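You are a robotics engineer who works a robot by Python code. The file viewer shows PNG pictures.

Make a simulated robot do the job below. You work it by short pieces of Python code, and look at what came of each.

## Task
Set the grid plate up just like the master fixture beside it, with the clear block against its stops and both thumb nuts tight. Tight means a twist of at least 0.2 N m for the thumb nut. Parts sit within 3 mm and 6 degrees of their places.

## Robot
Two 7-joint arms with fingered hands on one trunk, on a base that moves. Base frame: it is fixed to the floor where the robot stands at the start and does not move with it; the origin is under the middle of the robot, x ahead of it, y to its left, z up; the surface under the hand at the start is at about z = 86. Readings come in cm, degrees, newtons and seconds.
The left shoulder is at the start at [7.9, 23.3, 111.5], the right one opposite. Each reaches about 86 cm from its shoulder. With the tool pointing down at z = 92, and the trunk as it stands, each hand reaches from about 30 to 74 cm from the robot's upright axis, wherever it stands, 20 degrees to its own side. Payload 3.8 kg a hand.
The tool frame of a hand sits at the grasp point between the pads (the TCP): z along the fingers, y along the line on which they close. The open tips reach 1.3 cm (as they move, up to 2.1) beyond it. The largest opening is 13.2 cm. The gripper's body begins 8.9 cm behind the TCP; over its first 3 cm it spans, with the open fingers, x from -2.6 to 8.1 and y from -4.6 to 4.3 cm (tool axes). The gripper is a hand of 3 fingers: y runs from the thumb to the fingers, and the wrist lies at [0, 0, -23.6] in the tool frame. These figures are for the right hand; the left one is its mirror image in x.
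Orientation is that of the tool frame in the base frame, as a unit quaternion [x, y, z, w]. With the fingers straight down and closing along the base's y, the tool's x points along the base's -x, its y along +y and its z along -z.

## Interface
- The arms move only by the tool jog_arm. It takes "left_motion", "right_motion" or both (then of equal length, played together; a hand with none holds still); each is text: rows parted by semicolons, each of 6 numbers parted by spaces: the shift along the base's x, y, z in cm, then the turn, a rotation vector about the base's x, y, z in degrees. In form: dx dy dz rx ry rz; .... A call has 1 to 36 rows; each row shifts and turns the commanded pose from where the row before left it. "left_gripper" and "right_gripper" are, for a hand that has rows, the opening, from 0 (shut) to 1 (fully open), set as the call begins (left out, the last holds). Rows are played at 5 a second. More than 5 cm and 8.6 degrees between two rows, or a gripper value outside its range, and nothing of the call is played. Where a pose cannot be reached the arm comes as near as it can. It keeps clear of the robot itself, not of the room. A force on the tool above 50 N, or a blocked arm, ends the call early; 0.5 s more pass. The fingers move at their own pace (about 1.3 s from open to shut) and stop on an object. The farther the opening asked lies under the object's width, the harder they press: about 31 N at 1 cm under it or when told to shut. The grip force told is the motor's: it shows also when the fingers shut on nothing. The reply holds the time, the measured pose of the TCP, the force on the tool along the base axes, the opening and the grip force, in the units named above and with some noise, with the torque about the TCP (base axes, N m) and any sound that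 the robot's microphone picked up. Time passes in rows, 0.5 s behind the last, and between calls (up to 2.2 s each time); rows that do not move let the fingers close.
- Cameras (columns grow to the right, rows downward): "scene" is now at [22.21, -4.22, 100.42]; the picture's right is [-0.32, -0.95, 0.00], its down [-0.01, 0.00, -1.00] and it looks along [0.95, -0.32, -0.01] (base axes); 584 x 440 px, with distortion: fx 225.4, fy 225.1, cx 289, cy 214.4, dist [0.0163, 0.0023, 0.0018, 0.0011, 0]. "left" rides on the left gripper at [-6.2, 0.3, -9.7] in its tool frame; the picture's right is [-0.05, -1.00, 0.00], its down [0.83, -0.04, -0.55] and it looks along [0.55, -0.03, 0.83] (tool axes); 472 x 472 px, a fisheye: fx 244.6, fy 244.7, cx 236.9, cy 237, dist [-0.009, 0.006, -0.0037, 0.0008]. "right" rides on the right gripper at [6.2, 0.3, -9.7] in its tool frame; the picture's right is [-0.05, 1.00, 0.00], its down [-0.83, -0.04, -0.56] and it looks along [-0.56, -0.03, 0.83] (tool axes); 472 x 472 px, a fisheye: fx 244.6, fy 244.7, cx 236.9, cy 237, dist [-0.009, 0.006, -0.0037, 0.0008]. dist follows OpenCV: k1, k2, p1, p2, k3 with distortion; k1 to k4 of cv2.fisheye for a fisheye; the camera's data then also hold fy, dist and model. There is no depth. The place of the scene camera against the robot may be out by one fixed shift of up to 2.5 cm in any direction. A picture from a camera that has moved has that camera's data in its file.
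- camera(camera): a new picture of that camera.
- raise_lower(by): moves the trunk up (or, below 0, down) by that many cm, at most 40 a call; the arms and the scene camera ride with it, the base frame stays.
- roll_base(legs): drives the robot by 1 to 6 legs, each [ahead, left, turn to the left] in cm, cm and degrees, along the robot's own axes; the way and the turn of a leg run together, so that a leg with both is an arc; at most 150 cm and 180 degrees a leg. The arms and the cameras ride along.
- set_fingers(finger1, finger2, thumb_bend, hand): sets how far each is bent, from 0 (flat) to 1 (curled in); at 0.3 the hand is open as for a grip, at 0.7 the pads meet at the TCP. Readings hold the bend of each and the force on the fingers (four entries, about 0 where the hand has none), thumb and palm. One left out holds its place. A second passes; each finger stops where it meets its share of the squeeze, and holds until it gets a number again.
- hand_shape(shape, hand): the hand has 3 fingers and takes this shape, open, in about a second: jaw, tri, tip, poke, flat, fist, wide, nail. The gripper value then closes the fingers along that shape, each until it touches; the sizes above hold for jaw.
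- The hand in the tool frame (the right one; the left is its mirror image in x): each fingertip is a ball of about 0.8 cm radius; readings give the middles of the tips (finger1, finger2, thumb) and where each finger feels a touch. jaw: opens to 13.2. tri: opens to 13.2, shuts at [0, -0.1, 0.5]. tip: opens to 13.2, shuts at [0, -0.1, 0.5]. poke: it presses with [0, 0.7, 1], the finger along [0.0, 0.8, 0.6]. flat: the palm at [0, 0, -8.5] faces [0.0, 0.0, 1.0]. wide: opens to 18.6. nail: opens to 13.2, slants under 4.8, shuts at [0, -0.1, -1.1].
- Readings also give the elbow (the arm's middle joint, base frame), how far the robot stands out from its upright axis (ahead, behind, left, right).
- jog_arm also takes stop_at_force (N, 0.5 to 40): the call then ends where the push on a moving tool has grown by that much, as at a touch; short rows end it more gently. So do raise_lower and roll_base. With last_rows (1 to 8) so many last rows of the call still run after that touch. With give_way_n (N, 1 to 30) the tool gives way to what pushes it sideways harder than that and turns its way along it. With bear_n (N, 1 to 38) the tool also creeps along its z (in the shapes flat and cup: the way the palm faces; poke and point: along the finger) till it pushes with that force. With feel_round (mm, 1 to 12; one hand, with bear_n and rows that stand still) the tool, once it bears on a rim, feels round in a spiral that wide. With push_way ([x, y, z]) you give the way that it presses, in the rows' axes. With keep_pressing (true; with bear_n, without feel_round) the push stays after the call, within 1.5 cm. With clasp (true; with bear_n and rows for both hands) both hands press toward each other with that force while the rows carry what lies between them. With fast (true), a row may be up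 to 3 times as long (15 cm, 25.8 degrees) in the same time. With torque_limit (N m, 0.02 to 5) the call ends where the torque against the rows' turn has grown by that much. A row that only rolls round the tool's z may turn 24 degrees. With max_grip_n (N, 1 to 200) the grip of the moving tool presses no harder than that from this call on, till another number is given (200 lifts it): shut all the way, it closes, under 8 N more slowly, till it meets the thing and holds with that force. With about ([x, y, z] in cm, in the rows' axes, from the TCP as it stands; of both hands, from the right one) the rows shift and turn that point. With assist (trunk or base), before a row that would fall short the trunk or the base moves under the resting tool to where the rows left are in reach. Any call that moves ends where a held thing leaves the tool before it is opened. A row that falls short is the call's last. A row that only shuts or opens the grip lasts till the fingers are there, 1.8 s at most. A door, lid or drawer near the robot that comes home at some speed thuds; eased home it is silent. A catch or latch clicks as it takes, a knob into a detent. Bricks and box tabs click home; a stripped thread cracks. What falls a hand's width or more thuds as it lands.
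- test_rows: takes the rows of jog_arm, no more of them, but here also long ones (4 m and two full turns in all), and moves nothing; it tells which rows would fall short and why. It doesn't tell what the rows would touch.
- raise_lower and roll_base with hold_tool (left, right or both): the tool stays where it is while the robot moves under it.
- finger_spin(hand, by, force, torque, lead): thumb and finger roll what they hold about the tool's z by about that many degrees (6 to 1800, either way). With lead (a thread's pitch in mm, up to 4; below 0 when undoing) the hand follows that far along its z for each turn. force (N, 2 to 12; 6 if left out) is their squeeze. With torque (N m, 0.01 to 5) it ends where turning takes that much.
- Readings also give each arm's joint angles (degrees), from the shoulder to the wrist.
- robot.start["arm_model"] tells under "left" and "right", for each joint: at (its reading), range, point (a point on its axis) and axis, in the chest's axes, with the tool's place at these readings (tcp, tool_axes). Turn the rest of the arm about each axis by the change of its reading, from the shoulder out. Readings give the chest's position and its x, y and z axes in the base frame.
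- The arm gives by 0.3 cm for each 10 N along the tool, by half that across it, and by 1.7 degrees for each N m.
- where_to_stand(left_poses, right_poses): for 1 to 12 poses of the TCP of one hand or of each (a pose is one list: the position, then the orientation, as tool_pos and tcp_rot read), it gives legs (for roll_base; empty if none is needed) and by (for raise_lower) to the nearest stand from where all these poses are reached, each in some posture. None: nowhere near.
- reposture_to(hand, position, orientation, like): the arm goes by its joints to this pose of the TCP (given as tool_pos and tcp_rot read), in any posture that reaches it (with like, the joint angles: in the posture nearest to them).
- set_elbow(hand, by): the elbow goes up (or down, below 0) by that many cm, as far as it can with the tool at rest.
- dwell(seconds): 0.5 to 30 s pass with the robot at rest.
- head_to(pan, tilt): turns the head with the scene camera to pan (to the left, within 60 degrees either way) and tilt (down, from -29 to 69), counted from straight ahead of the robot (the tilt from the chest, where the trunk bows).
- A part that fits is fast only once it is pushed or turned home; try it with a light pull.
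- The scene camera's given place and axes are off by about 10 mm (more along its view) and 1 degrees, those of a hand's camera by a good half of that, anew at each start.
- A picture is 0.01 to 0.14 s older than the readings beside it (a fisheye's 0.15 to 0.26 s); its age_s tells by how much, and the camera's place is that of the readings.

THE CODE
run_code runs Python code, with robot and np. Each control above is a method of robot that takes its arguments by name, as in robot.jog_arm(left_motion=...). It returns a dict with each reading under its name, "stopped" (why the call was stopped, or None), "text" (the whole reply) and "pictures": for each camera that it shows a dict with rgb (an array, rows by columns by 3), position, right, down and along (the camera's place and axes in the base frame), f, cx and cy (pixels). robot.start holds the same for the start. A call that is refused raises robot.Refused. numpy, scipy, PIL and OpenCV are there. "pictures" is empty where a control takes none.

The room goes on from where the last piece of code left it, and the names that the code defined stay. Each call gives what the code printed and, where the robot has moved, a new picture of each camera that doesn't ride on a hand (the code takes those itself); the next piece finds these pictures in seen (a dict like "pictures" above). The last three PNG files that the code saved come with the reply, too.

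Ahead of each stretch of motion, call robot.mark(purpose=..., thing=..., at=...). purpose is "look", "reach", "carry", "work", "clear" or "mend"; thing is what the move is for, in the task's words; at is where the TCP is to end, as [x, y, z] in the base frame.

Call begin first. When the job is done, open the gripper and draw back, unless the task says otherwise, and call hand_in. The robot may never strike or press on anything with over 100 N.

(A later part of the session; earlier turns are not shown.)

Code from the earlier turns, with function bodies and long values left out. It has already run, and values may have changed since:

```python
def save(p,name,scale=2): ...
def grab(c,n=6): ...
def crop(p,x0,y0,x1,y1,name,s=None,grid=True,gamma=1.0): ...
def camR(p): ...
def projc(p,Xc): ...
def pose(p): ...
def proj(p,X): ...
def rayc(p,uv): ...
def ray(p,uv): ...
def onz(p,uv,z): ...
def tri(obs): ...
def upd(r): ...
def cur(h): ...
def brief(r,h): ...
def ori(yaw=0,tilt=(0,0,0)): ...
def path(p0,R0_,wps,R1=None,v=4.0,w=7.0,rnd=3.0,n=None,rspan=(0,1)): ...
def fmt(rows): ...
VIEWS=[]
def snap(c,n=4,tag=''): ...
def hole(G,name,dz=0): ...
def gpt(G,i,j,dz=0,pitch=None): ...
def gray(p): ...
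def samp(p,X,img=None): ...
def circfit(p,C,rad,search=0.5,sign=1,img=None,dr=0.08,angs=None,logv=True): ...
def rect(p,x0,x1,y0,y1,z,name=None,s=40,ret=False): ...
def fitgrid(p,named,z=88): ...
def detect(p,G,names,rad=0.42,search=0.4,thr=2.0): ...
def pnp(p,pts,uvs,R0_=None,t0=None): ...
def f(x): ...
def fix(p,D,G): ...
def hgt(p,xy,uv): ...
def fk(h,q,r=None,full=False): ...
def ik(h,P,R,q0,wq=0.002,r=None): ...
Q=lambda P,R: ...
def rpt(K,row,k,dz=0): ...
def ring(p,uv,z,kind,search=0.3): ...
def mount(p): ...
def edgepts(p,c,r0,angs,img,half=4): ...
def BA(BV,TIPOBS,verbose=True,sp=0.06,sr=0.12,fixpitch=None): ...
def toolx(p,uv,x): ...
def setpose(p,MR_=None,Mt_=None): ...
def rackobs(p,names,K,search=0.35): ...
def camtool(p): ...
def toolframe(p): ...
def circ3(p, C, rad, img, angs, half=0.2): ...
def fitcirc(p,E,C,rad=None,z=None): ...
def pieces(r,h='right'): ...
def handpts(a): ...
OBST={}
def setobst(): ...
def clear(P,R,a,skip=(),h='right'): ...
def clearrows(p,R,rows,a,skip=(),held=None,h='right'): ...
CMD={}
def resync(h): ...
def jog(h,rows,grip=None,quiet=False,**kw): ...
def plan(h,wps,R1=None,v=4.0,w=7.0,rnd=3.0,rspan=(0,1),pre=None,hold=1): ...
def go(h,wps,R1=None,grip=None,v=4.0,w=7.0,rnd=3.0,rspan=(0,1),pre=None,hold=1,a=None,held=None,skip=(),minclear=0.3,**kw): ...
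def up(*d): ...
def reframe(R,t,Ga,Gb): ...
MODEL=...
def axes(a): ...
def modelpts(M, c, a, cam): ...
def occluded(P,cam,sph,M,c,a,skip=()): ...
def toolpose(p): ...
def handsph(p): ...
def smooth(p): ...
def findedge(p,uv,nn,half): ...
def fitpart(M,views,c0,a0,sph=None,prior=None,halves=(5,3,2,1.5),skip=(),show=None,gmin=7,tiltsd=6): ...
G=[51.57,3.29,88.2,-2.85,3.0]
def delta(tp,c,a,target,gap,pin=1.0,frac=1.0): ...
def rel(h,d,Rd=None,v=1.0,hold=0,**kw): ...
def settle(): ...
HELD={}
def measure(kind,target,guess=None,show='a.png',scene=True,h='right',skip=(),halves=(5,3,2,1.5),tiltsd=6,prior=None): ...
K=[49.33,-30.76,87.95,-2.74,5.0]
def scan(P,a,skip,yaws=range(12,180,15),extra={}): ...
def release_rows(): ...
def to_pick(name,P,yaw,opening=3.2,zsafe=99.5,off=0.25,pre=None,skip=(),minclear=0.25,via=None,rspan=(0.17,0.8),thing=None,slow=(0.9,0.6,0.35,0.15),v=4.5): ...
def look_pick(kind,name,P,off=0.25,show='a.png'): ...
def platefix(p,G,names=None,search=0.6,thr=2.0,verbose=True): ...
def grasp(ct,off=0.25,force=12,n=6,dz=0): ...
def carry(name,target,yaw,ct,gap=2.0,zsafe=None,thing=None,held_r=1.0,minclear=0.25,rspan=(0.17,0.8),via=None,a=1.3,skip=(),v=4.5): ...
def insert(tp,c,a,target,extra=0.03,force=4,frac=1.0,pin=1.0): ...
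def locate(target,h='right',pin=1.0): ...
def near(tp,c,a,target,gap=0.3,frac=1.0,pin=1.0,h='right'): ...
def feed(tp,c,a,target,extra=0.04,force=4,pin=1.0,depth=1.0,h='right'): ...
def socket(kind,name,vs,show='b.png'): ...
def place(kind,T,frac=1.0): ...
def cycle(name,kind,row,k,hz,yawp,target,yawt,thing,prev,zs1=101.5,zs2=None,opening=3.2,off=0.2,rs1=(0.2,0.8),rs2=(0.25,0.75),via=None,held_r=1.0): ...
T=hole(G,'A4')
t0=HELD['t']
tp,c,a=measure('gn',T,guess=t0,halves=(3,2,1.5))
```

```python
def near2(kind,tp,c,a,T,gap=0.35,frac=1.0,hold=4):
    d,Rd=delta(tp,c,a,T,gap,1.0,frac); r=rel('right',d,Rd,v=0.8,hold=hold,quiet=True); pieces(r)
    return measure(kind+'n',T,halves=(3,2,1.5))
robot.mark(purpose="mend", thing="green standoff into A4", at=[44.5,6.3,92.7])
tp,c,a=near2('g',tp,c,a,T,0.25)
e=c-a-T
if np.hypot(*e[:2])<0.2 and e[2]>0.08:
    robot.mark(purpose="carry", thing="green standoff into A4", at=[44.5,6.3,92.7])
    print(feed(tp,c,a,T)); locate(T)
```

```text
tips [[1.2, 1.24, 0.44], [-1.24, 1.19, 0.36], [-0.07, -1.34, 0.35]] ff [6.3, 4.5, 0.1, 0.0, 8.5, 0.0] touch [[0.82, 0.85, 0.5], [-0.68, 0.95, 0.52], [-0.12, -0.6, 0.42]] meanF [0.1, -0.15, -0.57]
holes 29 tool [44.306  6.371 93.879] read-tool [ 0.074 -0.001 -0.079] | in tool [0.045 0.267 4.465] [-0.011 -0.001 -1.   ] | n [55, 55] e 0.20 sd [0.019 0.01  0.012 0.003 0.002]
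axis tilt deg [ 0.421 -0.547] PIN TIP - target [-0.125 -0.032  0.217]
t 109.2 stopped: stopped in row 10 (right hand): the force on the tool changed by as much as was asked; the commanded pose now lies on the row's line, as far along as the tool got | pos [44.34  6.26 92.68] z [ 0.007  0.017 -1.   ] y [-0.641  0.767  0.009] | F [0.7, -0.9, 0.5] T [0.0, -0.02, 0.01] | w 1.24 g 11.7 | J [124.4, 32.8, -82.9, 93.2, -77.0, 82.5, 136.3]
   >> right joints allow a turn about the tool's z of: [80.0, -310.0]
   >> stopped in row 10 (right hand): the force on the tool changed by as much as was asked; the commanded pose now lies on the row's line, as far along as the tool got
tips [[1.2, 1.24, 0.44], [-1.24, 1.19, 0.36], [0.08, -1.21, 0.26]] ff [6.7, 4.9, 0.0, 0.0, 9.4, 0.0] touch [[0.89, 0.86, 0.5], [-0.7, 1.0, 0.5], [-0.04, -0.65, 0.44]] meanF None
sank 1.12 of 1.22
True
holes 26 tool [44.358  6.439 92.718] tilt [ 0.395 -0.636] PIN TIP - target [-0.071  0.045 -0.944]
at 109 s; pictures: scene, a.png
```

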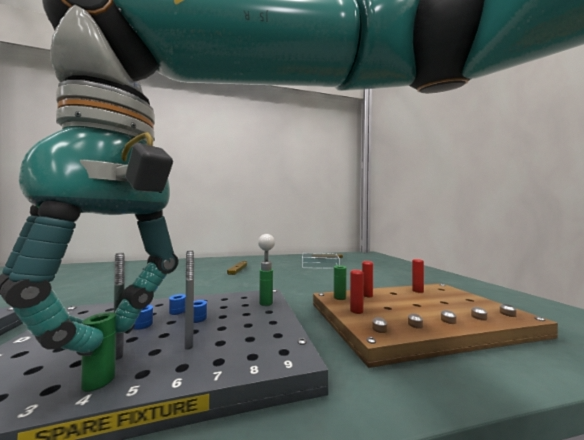

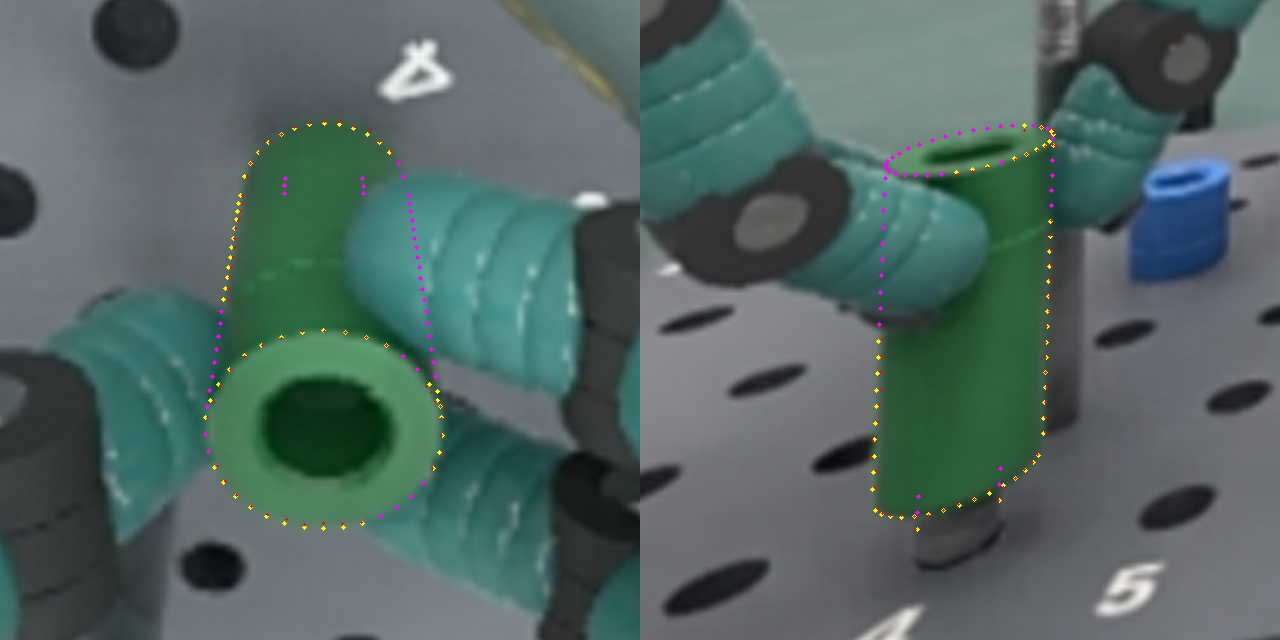

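```python
OBST['A4']=(hole(G,'A4'),1.0,G[2]+5)
for v in [v for v in VIEWS if v['cam']=='right'][-7:]:
    if 'D' not in v: continue
    tp,tR=toolpose(v)
    c,a,sd,n,e=fitpart(MODEL['gn'],[v],tp+tR.apply([0.04,0.2,4.5]),tR.apply([0,0.02,-1]),handsph(v),skip=['A4'])
    print(tp,tR.inv().apply(c-tp),tR.inv().apply(a),'tip',c-a-hole(G,'A4'))
```

```text
[44.386  6.634 95.951] [0.007 0.152 4.53 ] [-0.009  0.044 -0.999] tip [0.078 0.068 2.223]
[44.476  6.316 94.015] [-0.025  0.141  4.568] [-0.006  0.046 -0.999] tip [ 0.086 -0.04   0.258]
[44.408  6.463 93.78 ] [0.06  0.271 4.509] [-0.022  0.002 -1.   ] tip [-0.168  0.176  0.088]
[44.408  6.463 93.78 ] [0.064 0.27  4.514] [-0.024  0.002 -1.   ] tip [-0.172  0.172  0.083]
[44.408  6.463 93.779] [0.068 0.273 4.502] [-0.023  0.002 -1.   ] tip [-0.176  0.172  0.094]
[44.306  6.371 93.879] [0.02  0.298 4.602] [-0.021 -0.007 -1.   ] tip [-0.137  0.008  0.08 ]
[44.358  6.439 92.718] [-0.008  0.231  4.563] [-0.011  0.021 -1.   ] tip [ 0.008  0.036 -1.042]
at 109 s; pictures: none, as the robot has not moved
```

```python
def place(kind,T,frac=1.0):
    tp,c,a=measure(kind,T,show='b.png')
    e=c-a-T
    if np.hypot(*e[:2])>0.8 or np.degrees(np.hypot(*a[:2]))>7: print('CHECK'); return False
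    tp,c,a=near2(kind,tp,c,a,T,0.4,frac)
    e=c-a-T
    if np.hypot(*e[:2])>0.22 or e[2]<0.08: print('CHECK2'); return False
    ok=feed(tp,c,a,T); locate(T); return ok
print(cycle('g5','g',2,5,4.5,35,'A6',39,'green standoff','A4',zs1=101.5,zs2=104.6,rs1=(0.3,0.8)))
```

```text
rows 24 clear (0.58, 'studB6', 0) every row is in reach
t 115.0 stopped: None | pos [ 55.04 -21.07  92.52] z [-0.002  0.008 -1.   ] y [-0.572  0.82   0.008] | F [0.3, 0.7, -0.1] T [0.0, -0.03, 0.03] | w 3.23 g 0.0 | J [113.4, 66.5, -82.0, 91.9, -78.7, 86.2, 105.0]
   >> right joints allow a turn about the tool's z of: [70.0, -270.0]
in tool [0.005 0.076 4.602] n [89] e 0.14 sd [0.012 0.008 0.027] c-P [ 0.179  0.035 -0.031]
t 116.5 stopped: None | pos [ 55.1  -21.27  92.41] z [-0.002  0.008 -1.   ] y [-0.572  0.82   0.008] | F [0.2, -0.1, -0.2] T [0.04, 0.01, -0.01] | w 0.96 g 12.2 | J [113.3, 66.6, -82.0, 91.8, -78.7, 86.2, 104.7]
   >> right joints allow a turn about the tool's z of: [70.0, -270.0]
tips [[1.15, 1.27, 0.42], [-1.17, 1.22, 0.51], [-0.07, -1.37, 0.39]] ff [5.1, 5.7, 0.0, 0.0, 9.6, 0.0] touch [[0.76, 0.9, 0.66], [-0.72, 0.77, 0.6], [0.09, -0.67, 0.58]] meanF [0.09, 0.02, 0.23]
rows 18 clear (0.86, 'r5', 0) every row is in reach
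t 120.2 stopped: None | pos [44.11  0.64 95.58] z [ 0.001  0.003 -1.   ] y [-0.628  0.778  0.001] | F [-0.1, 0.2, -0.4] T [0.01, -0.01, 0.06] | w 0.95 g 12.0 | J [124.6, 42.4, -81.1, 100.9, -74.8, 85.6, 135.7]
   >> right joints allow a turn about the tool's z of: [40.0, -310.0]
tips [[1.15, 1.27, 0.42], [-1.2, 1.1, 0.56], [0.01, -1.31, 0.42]] ff [5.3, 6.1, 0.0, 0.1, 9.7, 0.1] touch [[0.76, 0.91, 0.58], [-0.78, 0.7, 0.59], [0.13, -0.65, 0.48]] meanF [0.15, -0.02, -0.57]
holes 26 tool [44.091  0.828 95.628] read-tool [ 0.019 -0.188 -0.048] | in tool [0.021 0.074 4.468] [ 0.013  0.027 -1.   ] | n [54, 72] e 0.22 sd [0.012 0.008 0.012 0.002 0.002]
axis tilt deg [-1.532  0.572] PIN TIP - target [0.123 0.211 1.961]
tips [[1.15, 1.27, 0.42], [-1.2, 1.1, 0.56], [0.01, -1.31, 0.42]] ff [5.3, 6.0, 0.0, 0.0, 9.7, 0.1] touch [[0.8, 0.87, 0.63], [-0.82, 0.81, 0.62], [0.1, -0.68, 0.53]] meanF [0.37, 0.08, -0.35]
holes 23 tool [44.262  0.52  94.178] read-tool [-0.092 -0.18  -0.078] | in tool [0.001 0.095 4.47 ] [ 0.017  0.022 -1.   ] | n [57, 58] e 0.22 sd [0.014 0.007 0.014 0.003 0.002]
axis tilt deg [ 0.249 -0.242] PIN TIP - target [ 0.127 -0.019  0.513]
t 123.9 stopped: None | pos [44.21  0.34 92.8 ] z [-0.028  0.013 -1.   ] y [-0.63   0.776  0.028] | F [0.5, 1.5, 2.4] T [0.04, -0.01, 0.02] | w 0.96 g 12.1 | J [121.4, 42.4, -82.2, 101.2, -76.3, 83.3, 135.0]
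   >> right joints allow a turn about the tool's z of: [40.0, -310.0]
tips [[1.15, 1.27, 0.42], [-1.2, 1.1, 0.56], [0.01, -1.31, 0.42]] ff [5.7, 7.1, 0.1, 0.0, 10.7, 0.1] touch [[0.78, 0.88, 0.58], [-0.79, 0.79, 0.56], [0.14, -0.69, 0.48]] meanF [0.11, 0.53, 2.73]
sank 1.30 of 1.51
holes 22 tool [44.046  0.474 92.713] tilt [ 0.085 -0.302] PIN TIP - target [-0.073 -0.059 -0.952]
True
at 124 s; pictures: scene, c.png, b.png, a.png
```

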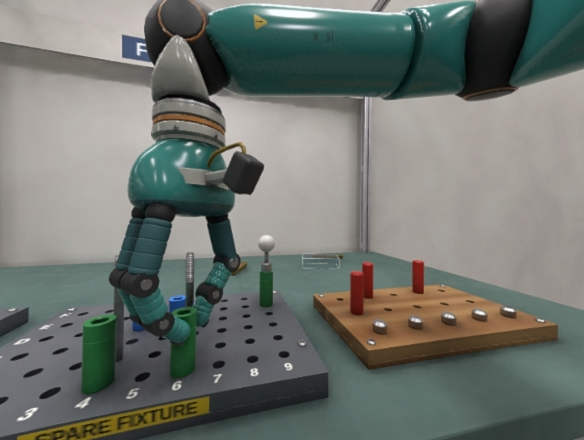

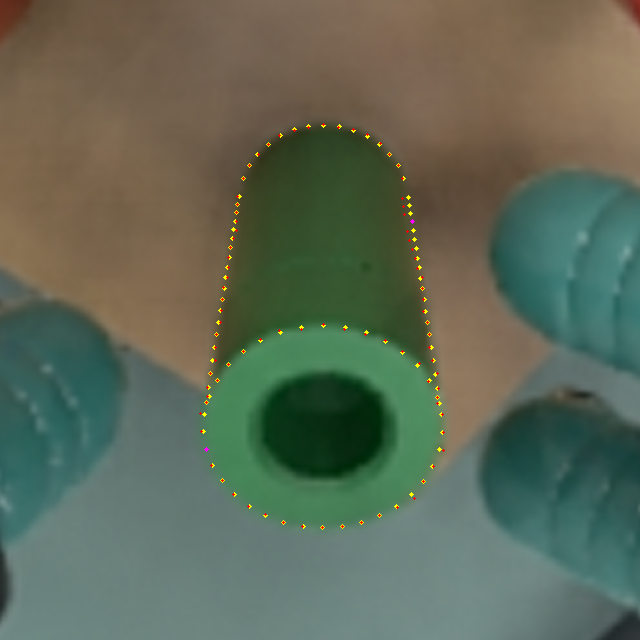

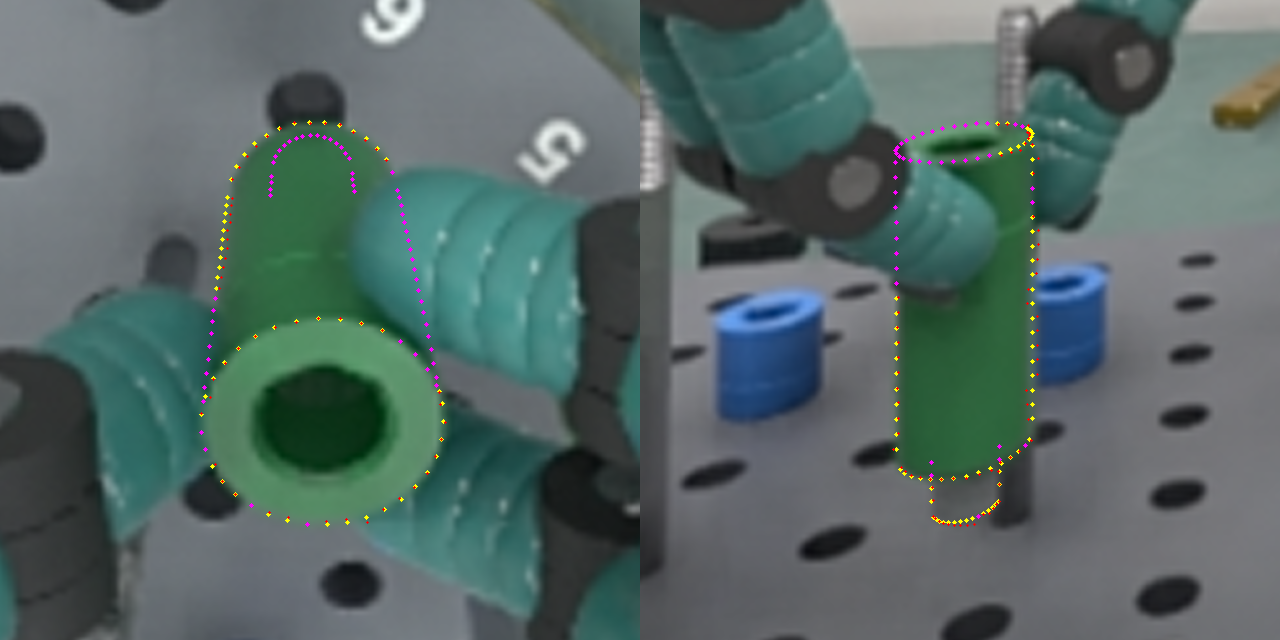

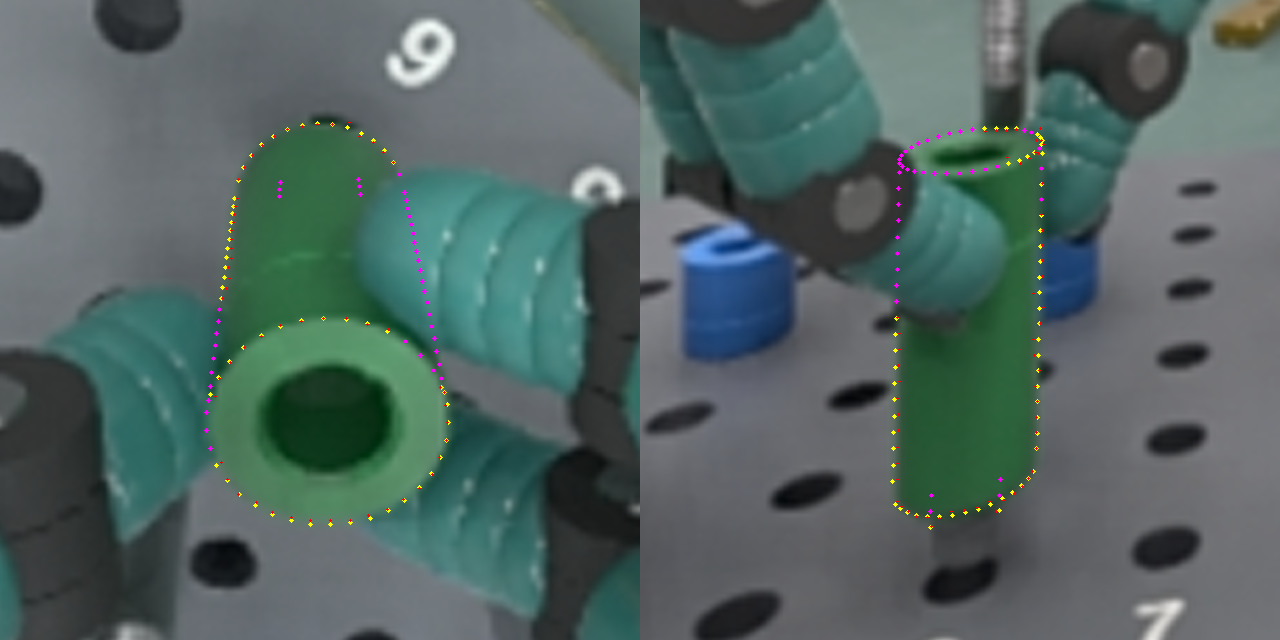

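```python
OBST['A6']=(hole(G,'A6'),1.0,G[2]+5)
p,R=CMD['right']; print([clear(p,R,a,['A6']) for a in(1.3,2.5,4,5.5,7.4)])
robot.mark(purpose="clear", thing="green standoff at A6", at=list(map(float,p)))
r=upd(robot.hand_shape(shape='nail',hand='right')); brief(r,'right'); pieces(r)
T=rpt(K,0,1,4.5)
robot.mark(purpose="reach", thing="rest button", at=list(map(float,T)))
r=go('right',[(p[0],p[1],101),(T[0]-0.5,-12,100),(T[0],T[1],96),T],ori(42),grip=2.6/13.2,pre=up(0.4,0.9),a=4,skip=['A6'],v=4.5,hold=4)
pieces(r)
Rv=snap('right',5); Sv=snap('scene',5); save(Rv,'a.png',2.5); crop(Sv,440,180,584,340,'b.png')
```

```text
[(1.12, 'studB6'), (1.34, 'studB6'), (1.1, 'A4'), (1.15, 'A4'), (1.77, 'A4')]
t 124.8 stopped: None | pos [44.12  0.35 92.43] z [-0.027  0.012 -1.   ] y [-0.63   0.776  0.026] | F [0.4, -0.9, -0.4] T [-0.02, -0.02, 0.01] | w 13.1 g 0.0 | J [121.3, 42.3, -82.3, 101.3, -76.4, 83.2, 135.1]
tips [[1.19, 6.54, 0.83], [-1.17, 6.49, 0.81], [0.02, -7.16, 0.51]] ff [0.1, 0.1, 0.0, 0.0, 0.0, 0.1] touch None meanF None
clearance (1.11, 'A4', 0) rows 20
t 129.0 stopped: None | pos [ 43.85 -40.42  92.52] z [-0.002  0.006 -1.   ] y [-0.67   0.742  0.006] | F [0.6, 0.0, 0.1] T [0.01, 0.0, -0.01] | w 2.62 g 0.0 | J [101.3, 102.3, -77.7, 110.5, -76.7, 83.0, 79.2]
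   >> right joints allow a turn about the tool's z of: [90.0, -250.0]
tips [[1.19, 2.08, -1.11], [-1.23, 2.09, -1.14], [-0.04, -2.21, -1.2]] ff [0.0, 0.0, 0.1, 0.0, 0.0, 0.1] touch None meanF [0.03, -0.27, -0.09]
at 129 s; pictures: scene, a.png, b.png
```

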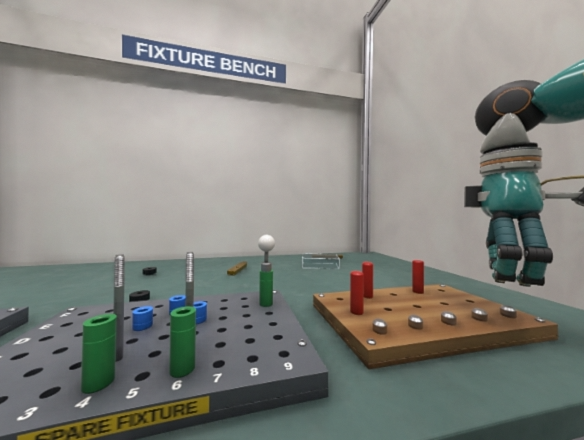

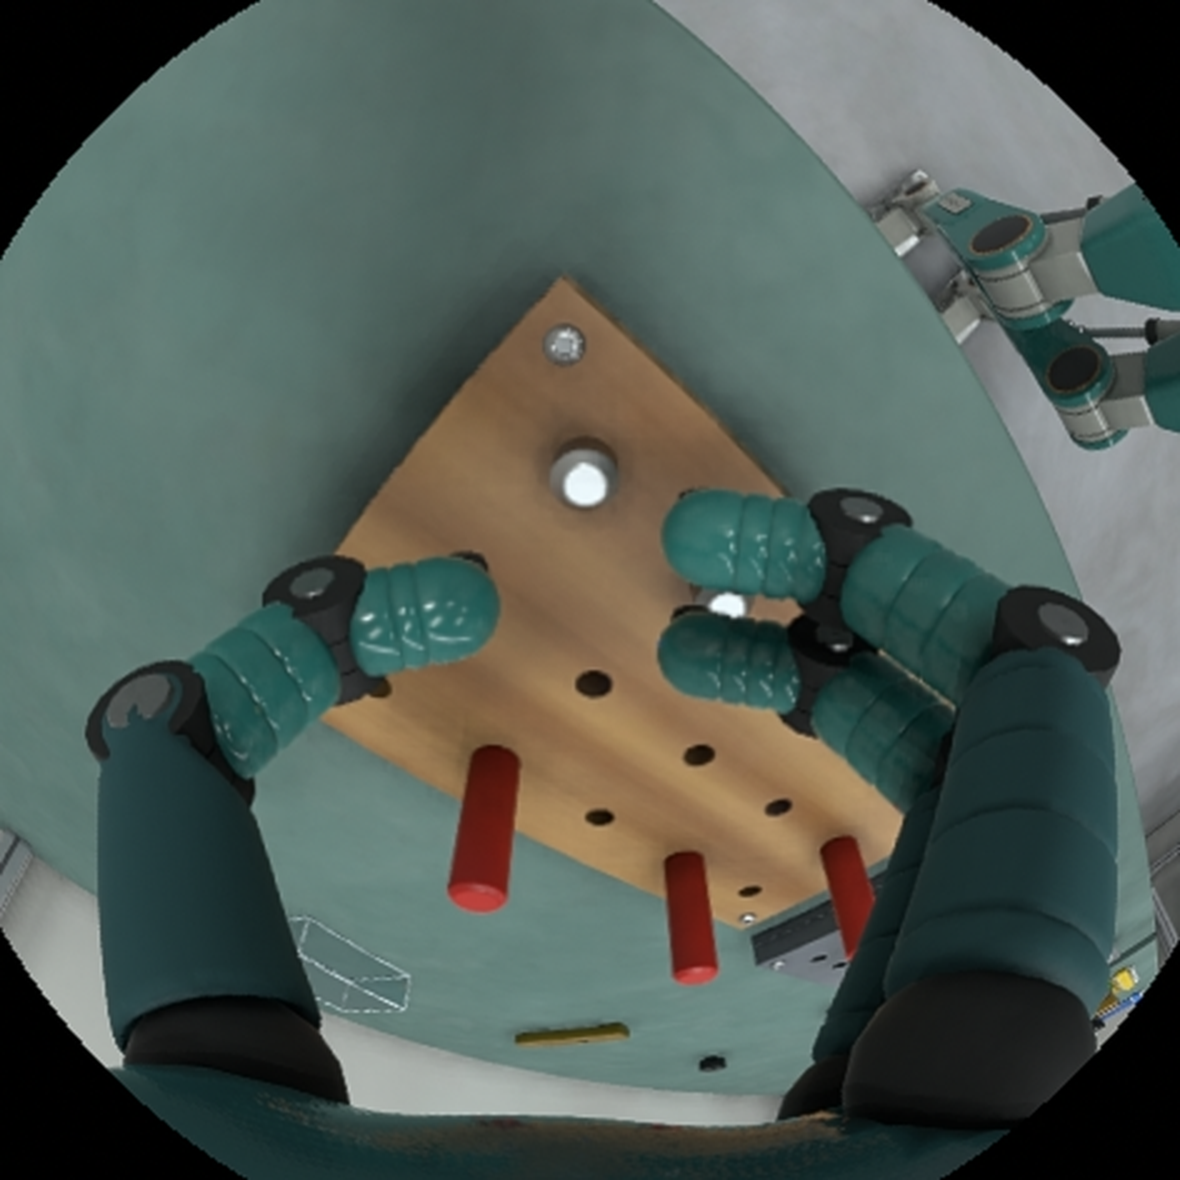

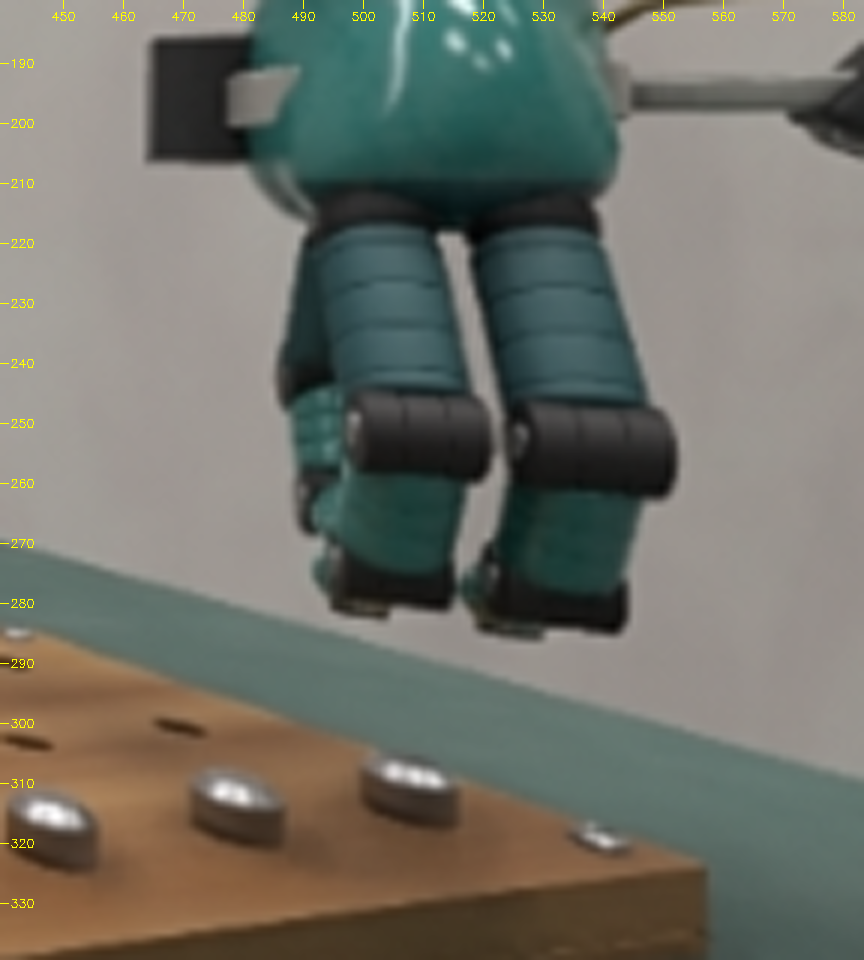

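```python
print('thumb',toolx(Rv,[(125,233),(54,279.5)],1.05),'f1',toolx(Rv,[(345,204),(426,250)],2.25))
setpose(Rv); tp,tR=toolpose(Rv); P=rpt(K,0,1)
for z,uv in((1.2,(234,193.5)),): X=onz(Rv,[uv],P[2]+z)[0]; print(X-P,tR.inv().apply(X-tp))
E=circ3(Rv,X,0.48,Rv['fl'][...,0],np.arange(0,360,10),0.15); print('top disc',fitcirc(Rv,E,X,z=X[2]))
platefix(Sv,G)
P5=rpt(K,0,5)
crop(Sv,365,312,395,342,'b.png',gamma=0.8); crop(Rv,212,168,256,212,'a.png',gamma=0.8)
for z in(0,0.8,0.9,1.0,1.2):
    w=Sv['tc']-P5; w[2]=0; w/=np.linalg.norm(w); print(z,proj(Sv,P5+0.75*w+[0,0,z]),proj(Sv,P5+[0,0,z]))
```

```text
thumb [[ 1.05  -4.083 -1.961]
 [ 1.05  -5.899 -4.727]] f1 [[ 2.25   3.905 -2.364]
 [ 2.25   5.525 -5.059]]
[-0.123  0.045  1.2  ] [0.122 0.025 3.37 ]
top disc (array([ 43.76 , -40.462,   0.484]), np.float64(0.010262705030733704))
scene holes 26 rms 0.10
0 [[380.332 334.314]] [[380.341 331.142]]
0.8 [[380.353 327.284]] [[380.363 324.3  ]]
0.9 [[380.356 326.406]] [[380.366 323.445]]
1.0 [[380.359 325.528]] [[380.369 322.59 ]]
1.2 [[380.365 323.773]] [[380.375 320.882]]
at 129 s; pictures: b.png, a.png
```

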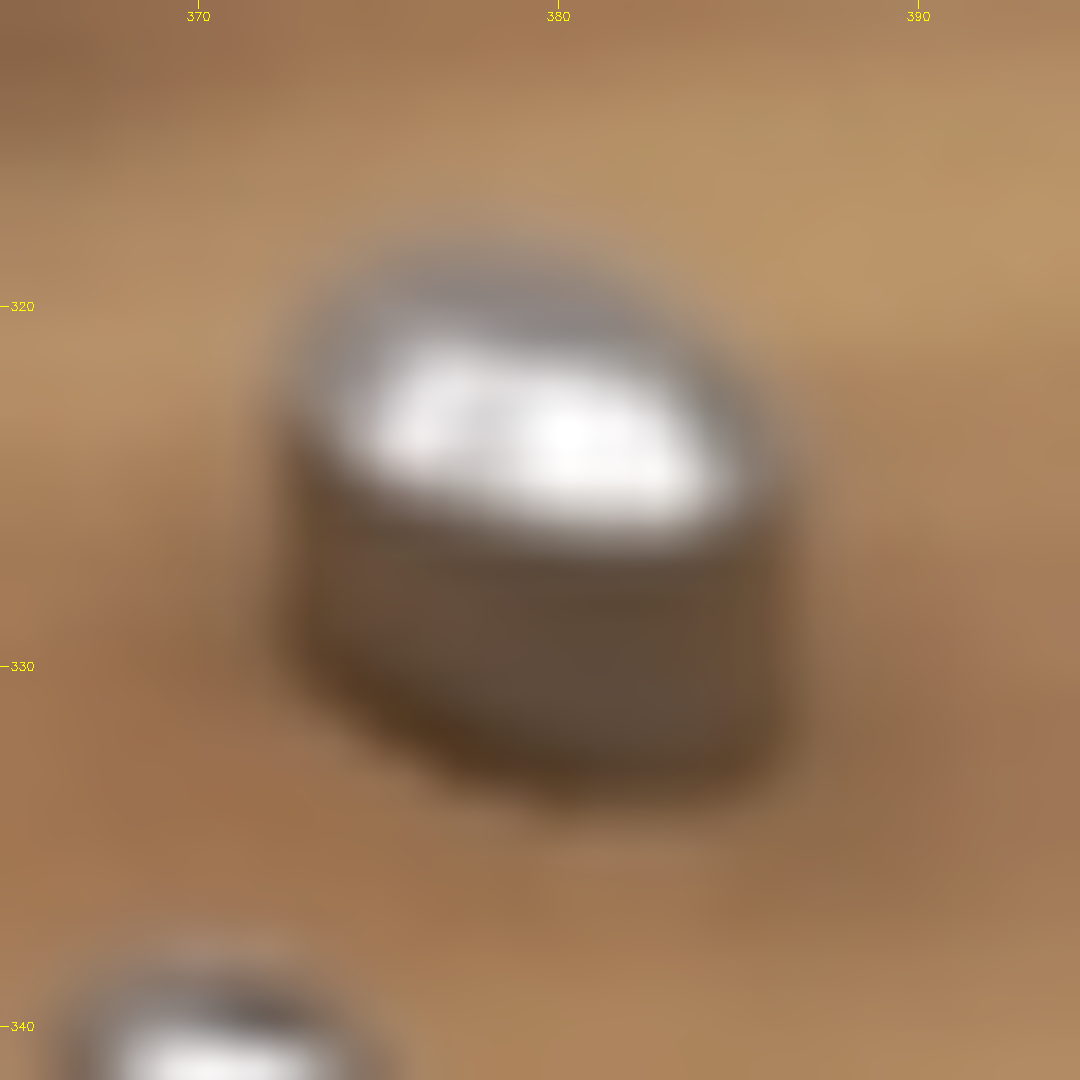

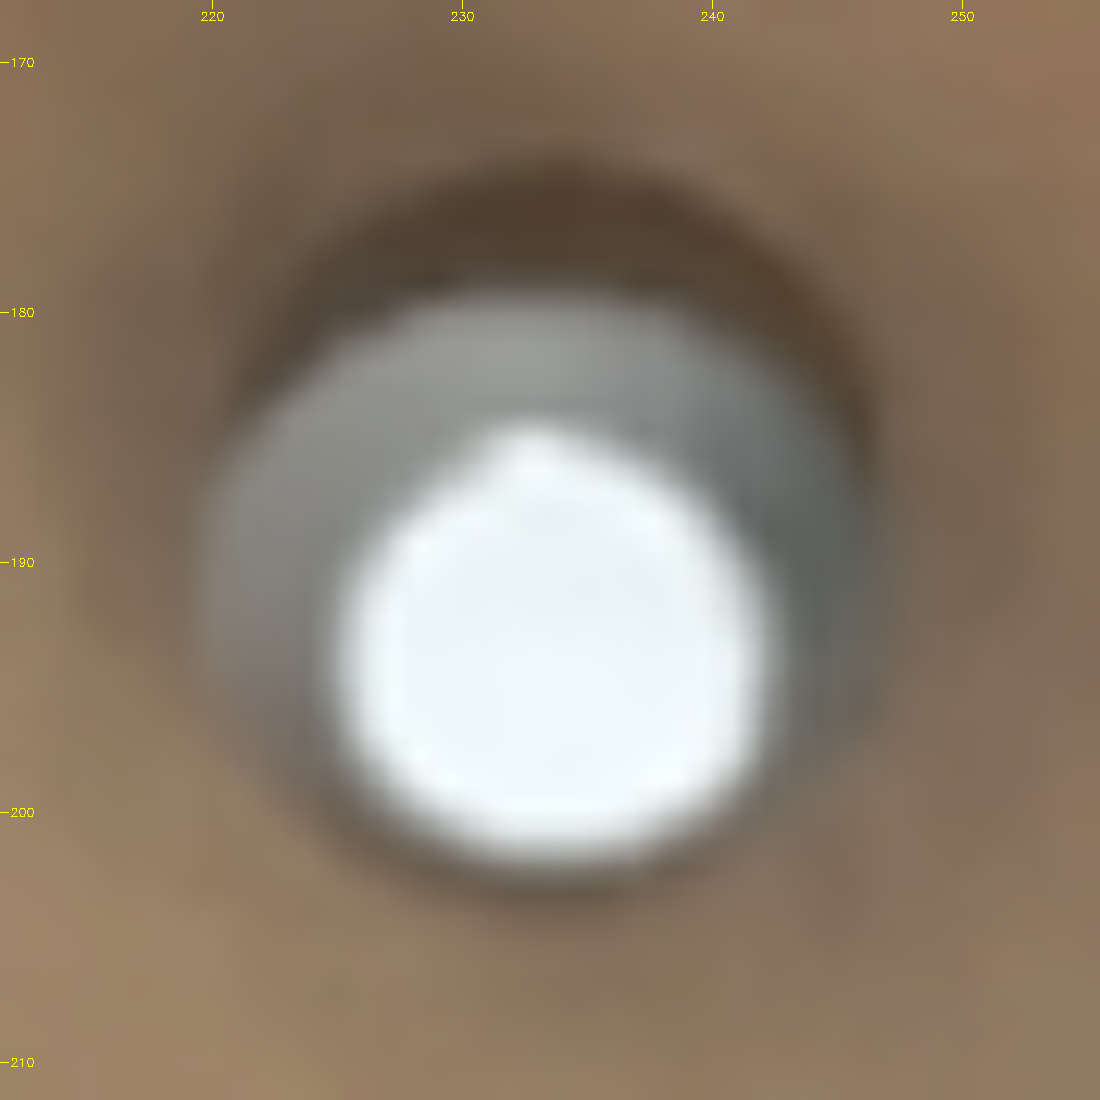

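```python
SHAPE={'right':'nail'}
def chain(a,x,sg,tip=None,thumb=False):
    if SHAPE['right']=='nail' and a<3.3:
        t=[x,sg*a,-1.15] if tip is None else list(tip)
        return np.array([[*t,0.86],[x,sg*(a+1.9),t[2]-0.9,1.0],[x,sg*min(5.9,a+3.8),-4.8,1.12],[x,sg*2.7,-8.9,1.3]])
    dy=np.interp(a,[0.8,1.25,2.6,7.4],[2.3,2.7,3.8,6.8])-(0.3 if thumb else 0); py=np.interp(a,[0.8,1.25,2.6,4,7.4],[3.7,4.0,4.8,5.5,5.9])
    t=[x,sg*a,0.5] if tip is None else list(tip)
    return np.array([[*t,0.86],[x,sg*dy,t[2]-2.17,1.02],[x,sg*py,-4.6,1.12],[x,sg*2.7,-8.9,1.3]])
def beads(chs,n=8):
    B=np.concatenate([[ch[i]*(1-t)+ch[i+1]*t for i in range(3) for t in np.linspace(0,1,n)] for ch in chs]); return B
def handpts(a):
    B=beads([chain(a,1.2,1),chain(a,-1.2,1),chain(a,0,-1,thumb=True)])
    X=[[x,y,-10.1,1.6] for x in(-1.2,1.2) for y in(-3,-1,1,3)]+[[x,0.3,-10.4,1.5] for x in(4,5.5,6.8)]
    B=np.r_[B,X]; return B[:,:3],B[:,3]
def handsph(p):
    tp,tR=toolpose(p); B=beads([chain(abs(t[1]),[1.2,-1.2,0][k],np.sign(t[1]),t,k==2) for k,t in enumerate(p['tips'])],9)
    return tR.apply(B[:,:3])+tp,B[:,3]
MODEL['n0']=dict(seg=[(0.75,0,0.87)],circ=[(0.48,1.2,'top'),(0.75,0.87,'bot'),(0.75,0,'bot')])
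MODEL['n']=dict(seg=[(0.48,-1,0),(0.75,0,0.87)],circ=MODEL['n0']['circ']+[(0.48,-1,'bot')],H=1.2)
MODEL['nn']=dict(seg=[(0.48,-0.85,0),(0.75,0,0.87)],circ=MODEL['n0']['circ'])
ex={n:(hole(G,n),1.0,G[2]+3.2) for n in('D4','D6','E5')}
for n in('E5','D4','D6'): print(n,scan(hole(G,n,2.0),1.9,[n],yaws=range(12,140,10))); print('   with buttons',scan(hole(G,n,2.0),1.9,[n],yaws=range(12,140,10),extra=ex))
for n in('A4','A6'): print(n,scan(hole(G,n,5.0),1.9,[n],yaws=range(14,54,5),extra={m:(hole(G,m),1.0,G[2]+6.2) for m in('A4','A6')}))
for k in range(1,6): print(k,scan(rpt(K,0,k,0),2.1,['n%d'%j for j in range(1,k+1)],yaws=range(12,140,10)))
X=np.array([43.76,-40.46,0]); p,R=CMD['right']; d=X-Rv['tp']-0.3*R.as_matrix()[:,1]; d[2]=88.5-Rv['tp'][2]; print(d)
robot.mark(purpose="reach", thing="rest button", at=[43.96,-40.7,87.9])
rows=np.r_[path(p,R,[p+d],v=0.8),up(-0.2,-0.15,-0.1,-0.1,-0.1,-0.1,-0.1,-0.1)]
r=jog('right',rows,stop_at_force=2.5); pieces(r)
Rv=snap('right',5); Sv=snap('scene',5); crop(Rv,130,150,350,310,'a.png'); crop(Sv,470,250,570,340,'b.png')
```

```text
E5 12:0.6(D4) 22:0.6(D4) 32:0.7(D4) 42:0.9(D4) 52:0.7(D4) 62:0.6(D4) 72:0.6(D4) 82:0.7(D4) 92:0.7(D6) 102:0.6(D6) 112:0.6(D6) 122:0.7(D6) 132:0.9(D6)
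   with buttons 12:-0.5(D4) 22:-0.5(D4) 32:-0.4(D4) 42:-0.2(D4) 52:-0.4(D4) 62:-0.5(D4) 72:-0.5(D4) 82:-0.2(D4) 92:-0.2(D6) 102:-0.5(D6) 112:-0.5(D6) 122:-0.4(D6) 132:-0.2(D6)
D4 12:1.1(E5) 22:0.9(E5) 32:0.7(E5) 42:0.7(E5) 52:0.7(studB4) 62:-0.2(studB4) 72:-1.1(studB4) 82:-0.8(studB4) 92:-0.8(studB4) 102:-1.1(studB4) 112:-0.2(studB4) 122:0.7(studB4) 132:1.4(studB4)
   with buttons 12:0.3(E5) 22:-0.1(E5) 32:-0.3(E5) 42:-0.4(E5) 52:-0.3(E5) 62:-0.2(studB4) 72:-1.1(studB4) 82:-0.8(studB4) 92:-0.8(studB4) 102:-1.1(studB4) 112:-0.2(studB4) 122:0.7(studB4) 132:1.2(D6)
D6 12:1.0(E5) 22:1.3(E5) 32:1.1(studB4) 42:1.4(studB6) 52:0.7(studB6) 62:-0.2(studB6) 72:-1.1(studB6) 82:-0.8(studB6) 92:-0.8(studB6) 102:-1.1(studB6) 112:-0.2(studB6) 122:0.7(studB6) 132:0.7(E5)
   with buttons 12:0.3(D4) 22:0.4(D4) 32:0.7(D4) 42:1.2(D4) 52:0.7(studB6) 62:-0.2(studB6) 72:-1.1(studB6) 82:-0.8(studB6) 92:-0.8(studB6) 102:-1.1(studB6) 112:-0.2(studB6) 122:-0.3(E5) 132:-0.4(E5)
A4 14:-0.1(studB6) 19:-0.4(studB6) 24:-0.5(studB6) 29:-0.3(studB6) 34:-0.0(studB6) 39:0.4(studB6) 44:0.8(studB4) 49:0.6(studB4)
A6 14:0.3(A4) 19:0.3(A4) 24:0.4(A4) 29:0.6(A4) 34:0.8(A4) 39:1.0(studB6) 44:0.8(studB6) 49:0.6(studB6)
1 12:-0.2(n2) 22:-0.1(n2) 32:0.2(n2) 42:0.7(n2) 52:1.3(n2) 62:1.7(n2) 72:2.1(n2) 82:2.5(n2) 92:3.0(n2) 102:3.3(n2) 112:2.9(n2) 122:2.5(n2) 132:1.9(n2)
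2 12:-0.2(n3) 22:-0.1(n3) 32:0.2(n3) 42:0.7(n3) 52:1.3(n3) 62:1.7(n3) 72:2.1(n3) 82:2.1(r2) 92:2.1(r2) 102:2.5(r2) 112:2.9(n3) 122:2.5(n3) 132:1.9(n3)
3 12:-0.2(n4) 22:-0.1(n4) 32:0.2(n4) 42:0.7(n4) 52:1.3(n4) 62:1.7(n4) 72:2.1(n4) 82:2.5(n4) 92:3.0(n4) 102:3.3(n4) 112:3.0(n4) 122:2.5(n4) 132:1.9(n4)
4 12:-0.2(n5) 22:-0.1(n5) 32:0.2(n5) 42:0.7(n5) 52:1.3(n5) 62:1.7(n5) 72:2.1(n5) 82:2.1(r4) 92:2.1(r4) 102:1.6(r5) 112:0.5(r5) 122:-0.4(r5) 132:-0.8(r5)
5 12:3.1(r5) 22:2.8(r5) 32:2.3(r5) 42:1.6(r5) 52:0.9(r5) 62:0.1(r5) 72:-0.8(r5) 82:-1.2(r5) 92:-1.2(r5) 102:-0.8(r5) 112:0.1(r5) 122:0.9(r5) 132:1.6(r5)
[ 0.111 -0.263 -4.02 ]
t 133.2 stopped: stopped in row 16 (right hand): the force on the tool changed by as much as was asked; the commanded pose now lies on the row's line, as far along as the tool got | pos [ 43.95 -40.65  87.82] z [-0.002  0.006 -1.   ] y [-0.67   0.742  0.006] | F [0.4, -0.7, 0.5] T [0.0, -0.01, -0.03] | w 2.62 g 0.1 | J [103.5, 101.3, -87.6, 111.1, -79.5, 75.3, 79.3]
   >> right joints allow a turn about the tool's z of: [90.0, -250.0]
   >> stopped in row 16 (right hand): the force on the tool changed by as much as was asked; the commanded pose now lies on the row's line, as far along as the tool got
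tips [[1.19, 2.08, -1.11], [-1.23, 2.09, -1.14], [-0.04, -2.21, -1.2]] ff [0.7, 0.7, 0.0, 0.0, 0.0, 0.1] touch [[1.31, 1.57, -0.26], [-0.94, 1.62, -0.35], None] meanF None
at 133 s; pictures: scene, a.png, b.png
```

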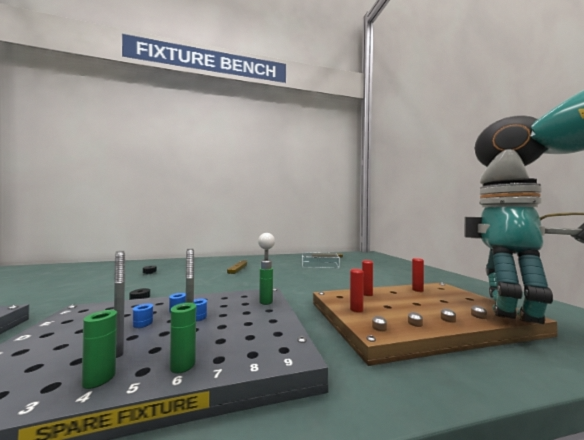

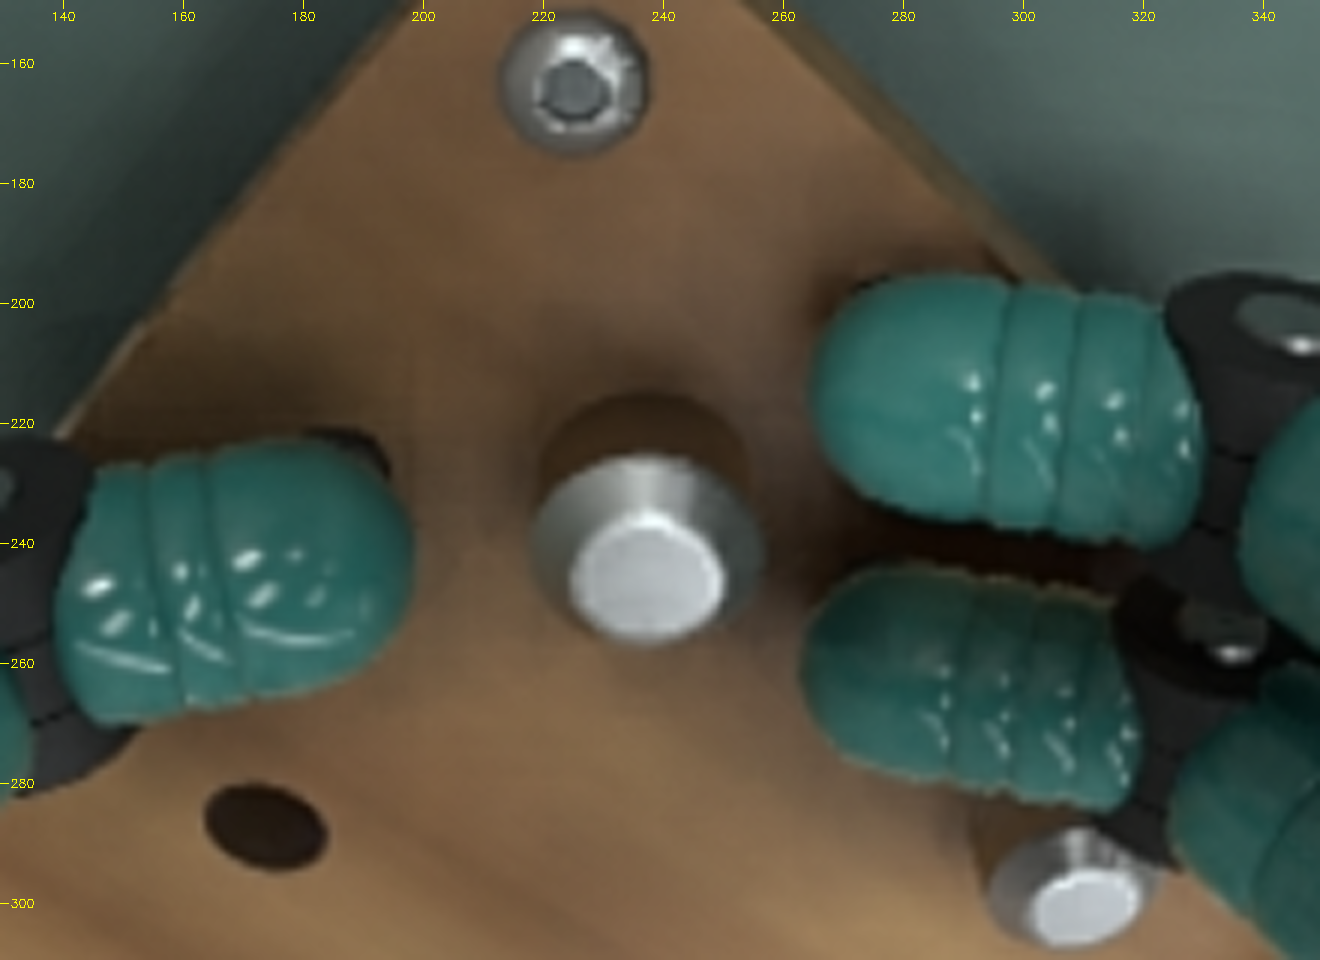

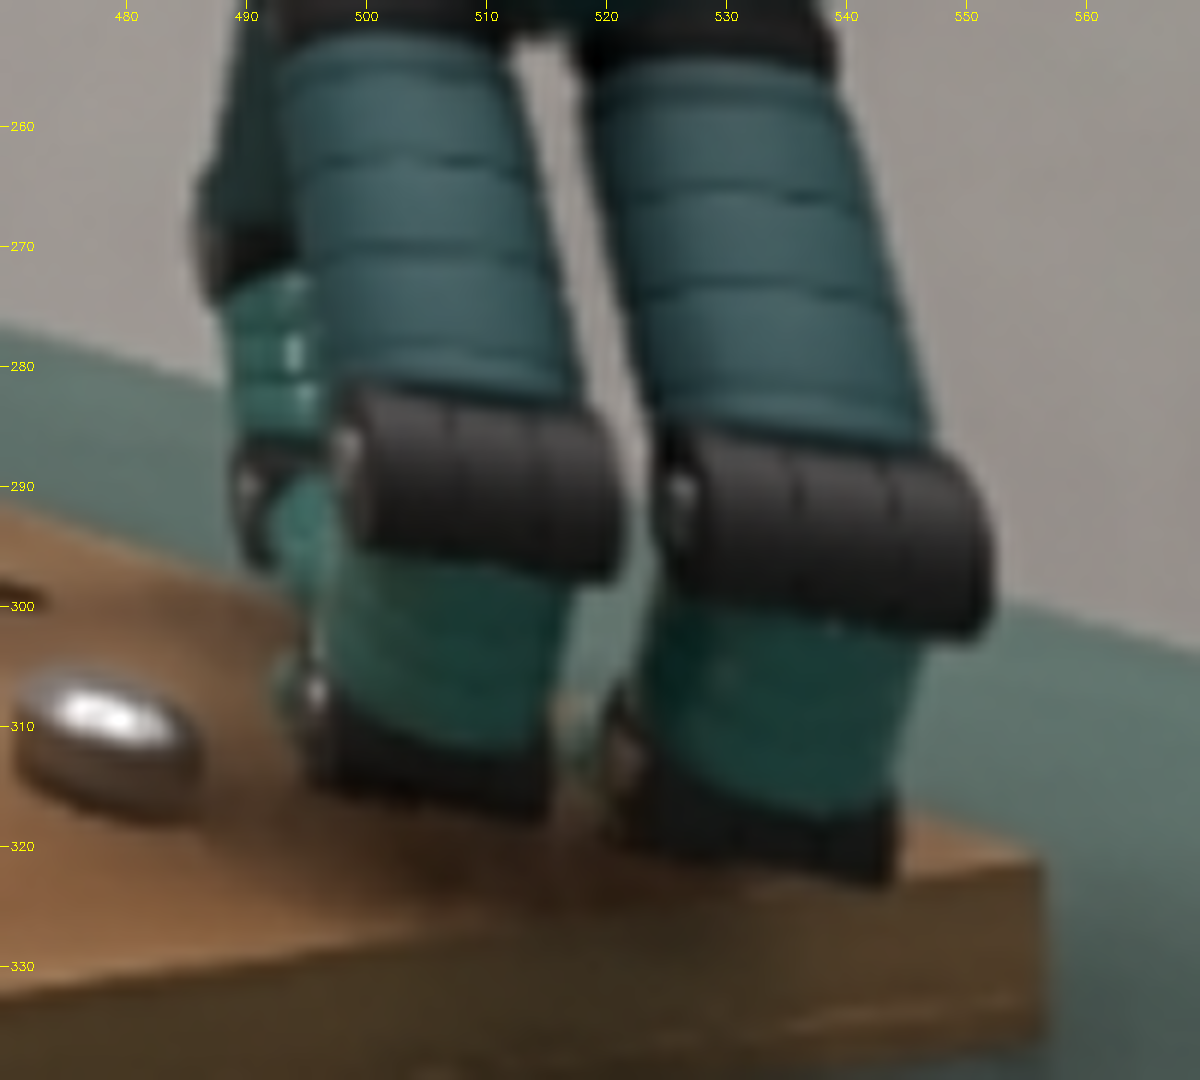

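```python
def look_btn(Rv,zt=-0.28,show='c.png',guess=(0,0.25)):
    setpose(Rv); tp,tR=toolpose(Rv); P=tp+tR.apply([*guess,zt])
    c,a,sd,n,e=fitpart(MODEL['n0'],[Rv],P,np.array([0,0,1.]),handsph(Rv),prior=lambda c,a:[(c[2]-P[2])/0.03],show=show,skip=list(OBST),tiltsd=0.5,halves=(4,3,2,1.5))
    ct=tR.inv().apply(c-tp); print('in tool',ct,'n',n,'e %.2f'%e); return ct
ct=look_btn(Rv)
R=CMD['right'][1]; d=R.apply([ct[0],ct[1]-0.28,0]); d[2]=0; print(d)
r=jog('right',np.r_[[np.r_[d,0,0,0]],np.zeros((7,6))],grip=0,max_grip_n=8,bear_n=2); pieces(r)
Rv=snap('right',5); crop(Rv,130,150,350,310,'a.png')
```

```text
in tool [ 0.157  0.212 -0.573] n [69] e 0.19
[-0.071 -0.155  0.   ]
t 135.3 stopped: None | pos [ 43.82 -40.76  87.72] z [-0.     0.006 -1.   ] y [-0.67   0.742  0.005] | F [-0.9, 2.2, 2.1] T [0.06, 0.01, -0.01] | w 0.65 g 8.2 | J [103.3, 101.6, -87.6, 111.2, -79.5, 75.2, 79.0]
   >> right joints allow a turn about the tool's z of: [90.0, -250.0]
tips [[1.12, 0.66, -1.22], [-1.19, 1.22, -1.2], [-0.05, -1.29, -1.31]] ff [1.1, 7.9, 0.0, 0.0, 4.2, 0.0] touch [[0.44, 0.38, -1.15], [-0.84, 1.01, -0.44], [-0.23, -0.59, -1.25]] meanF [-0.54, 1.37, 1.12]
at 135 s; pictures: scene, c.png, a.png
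```

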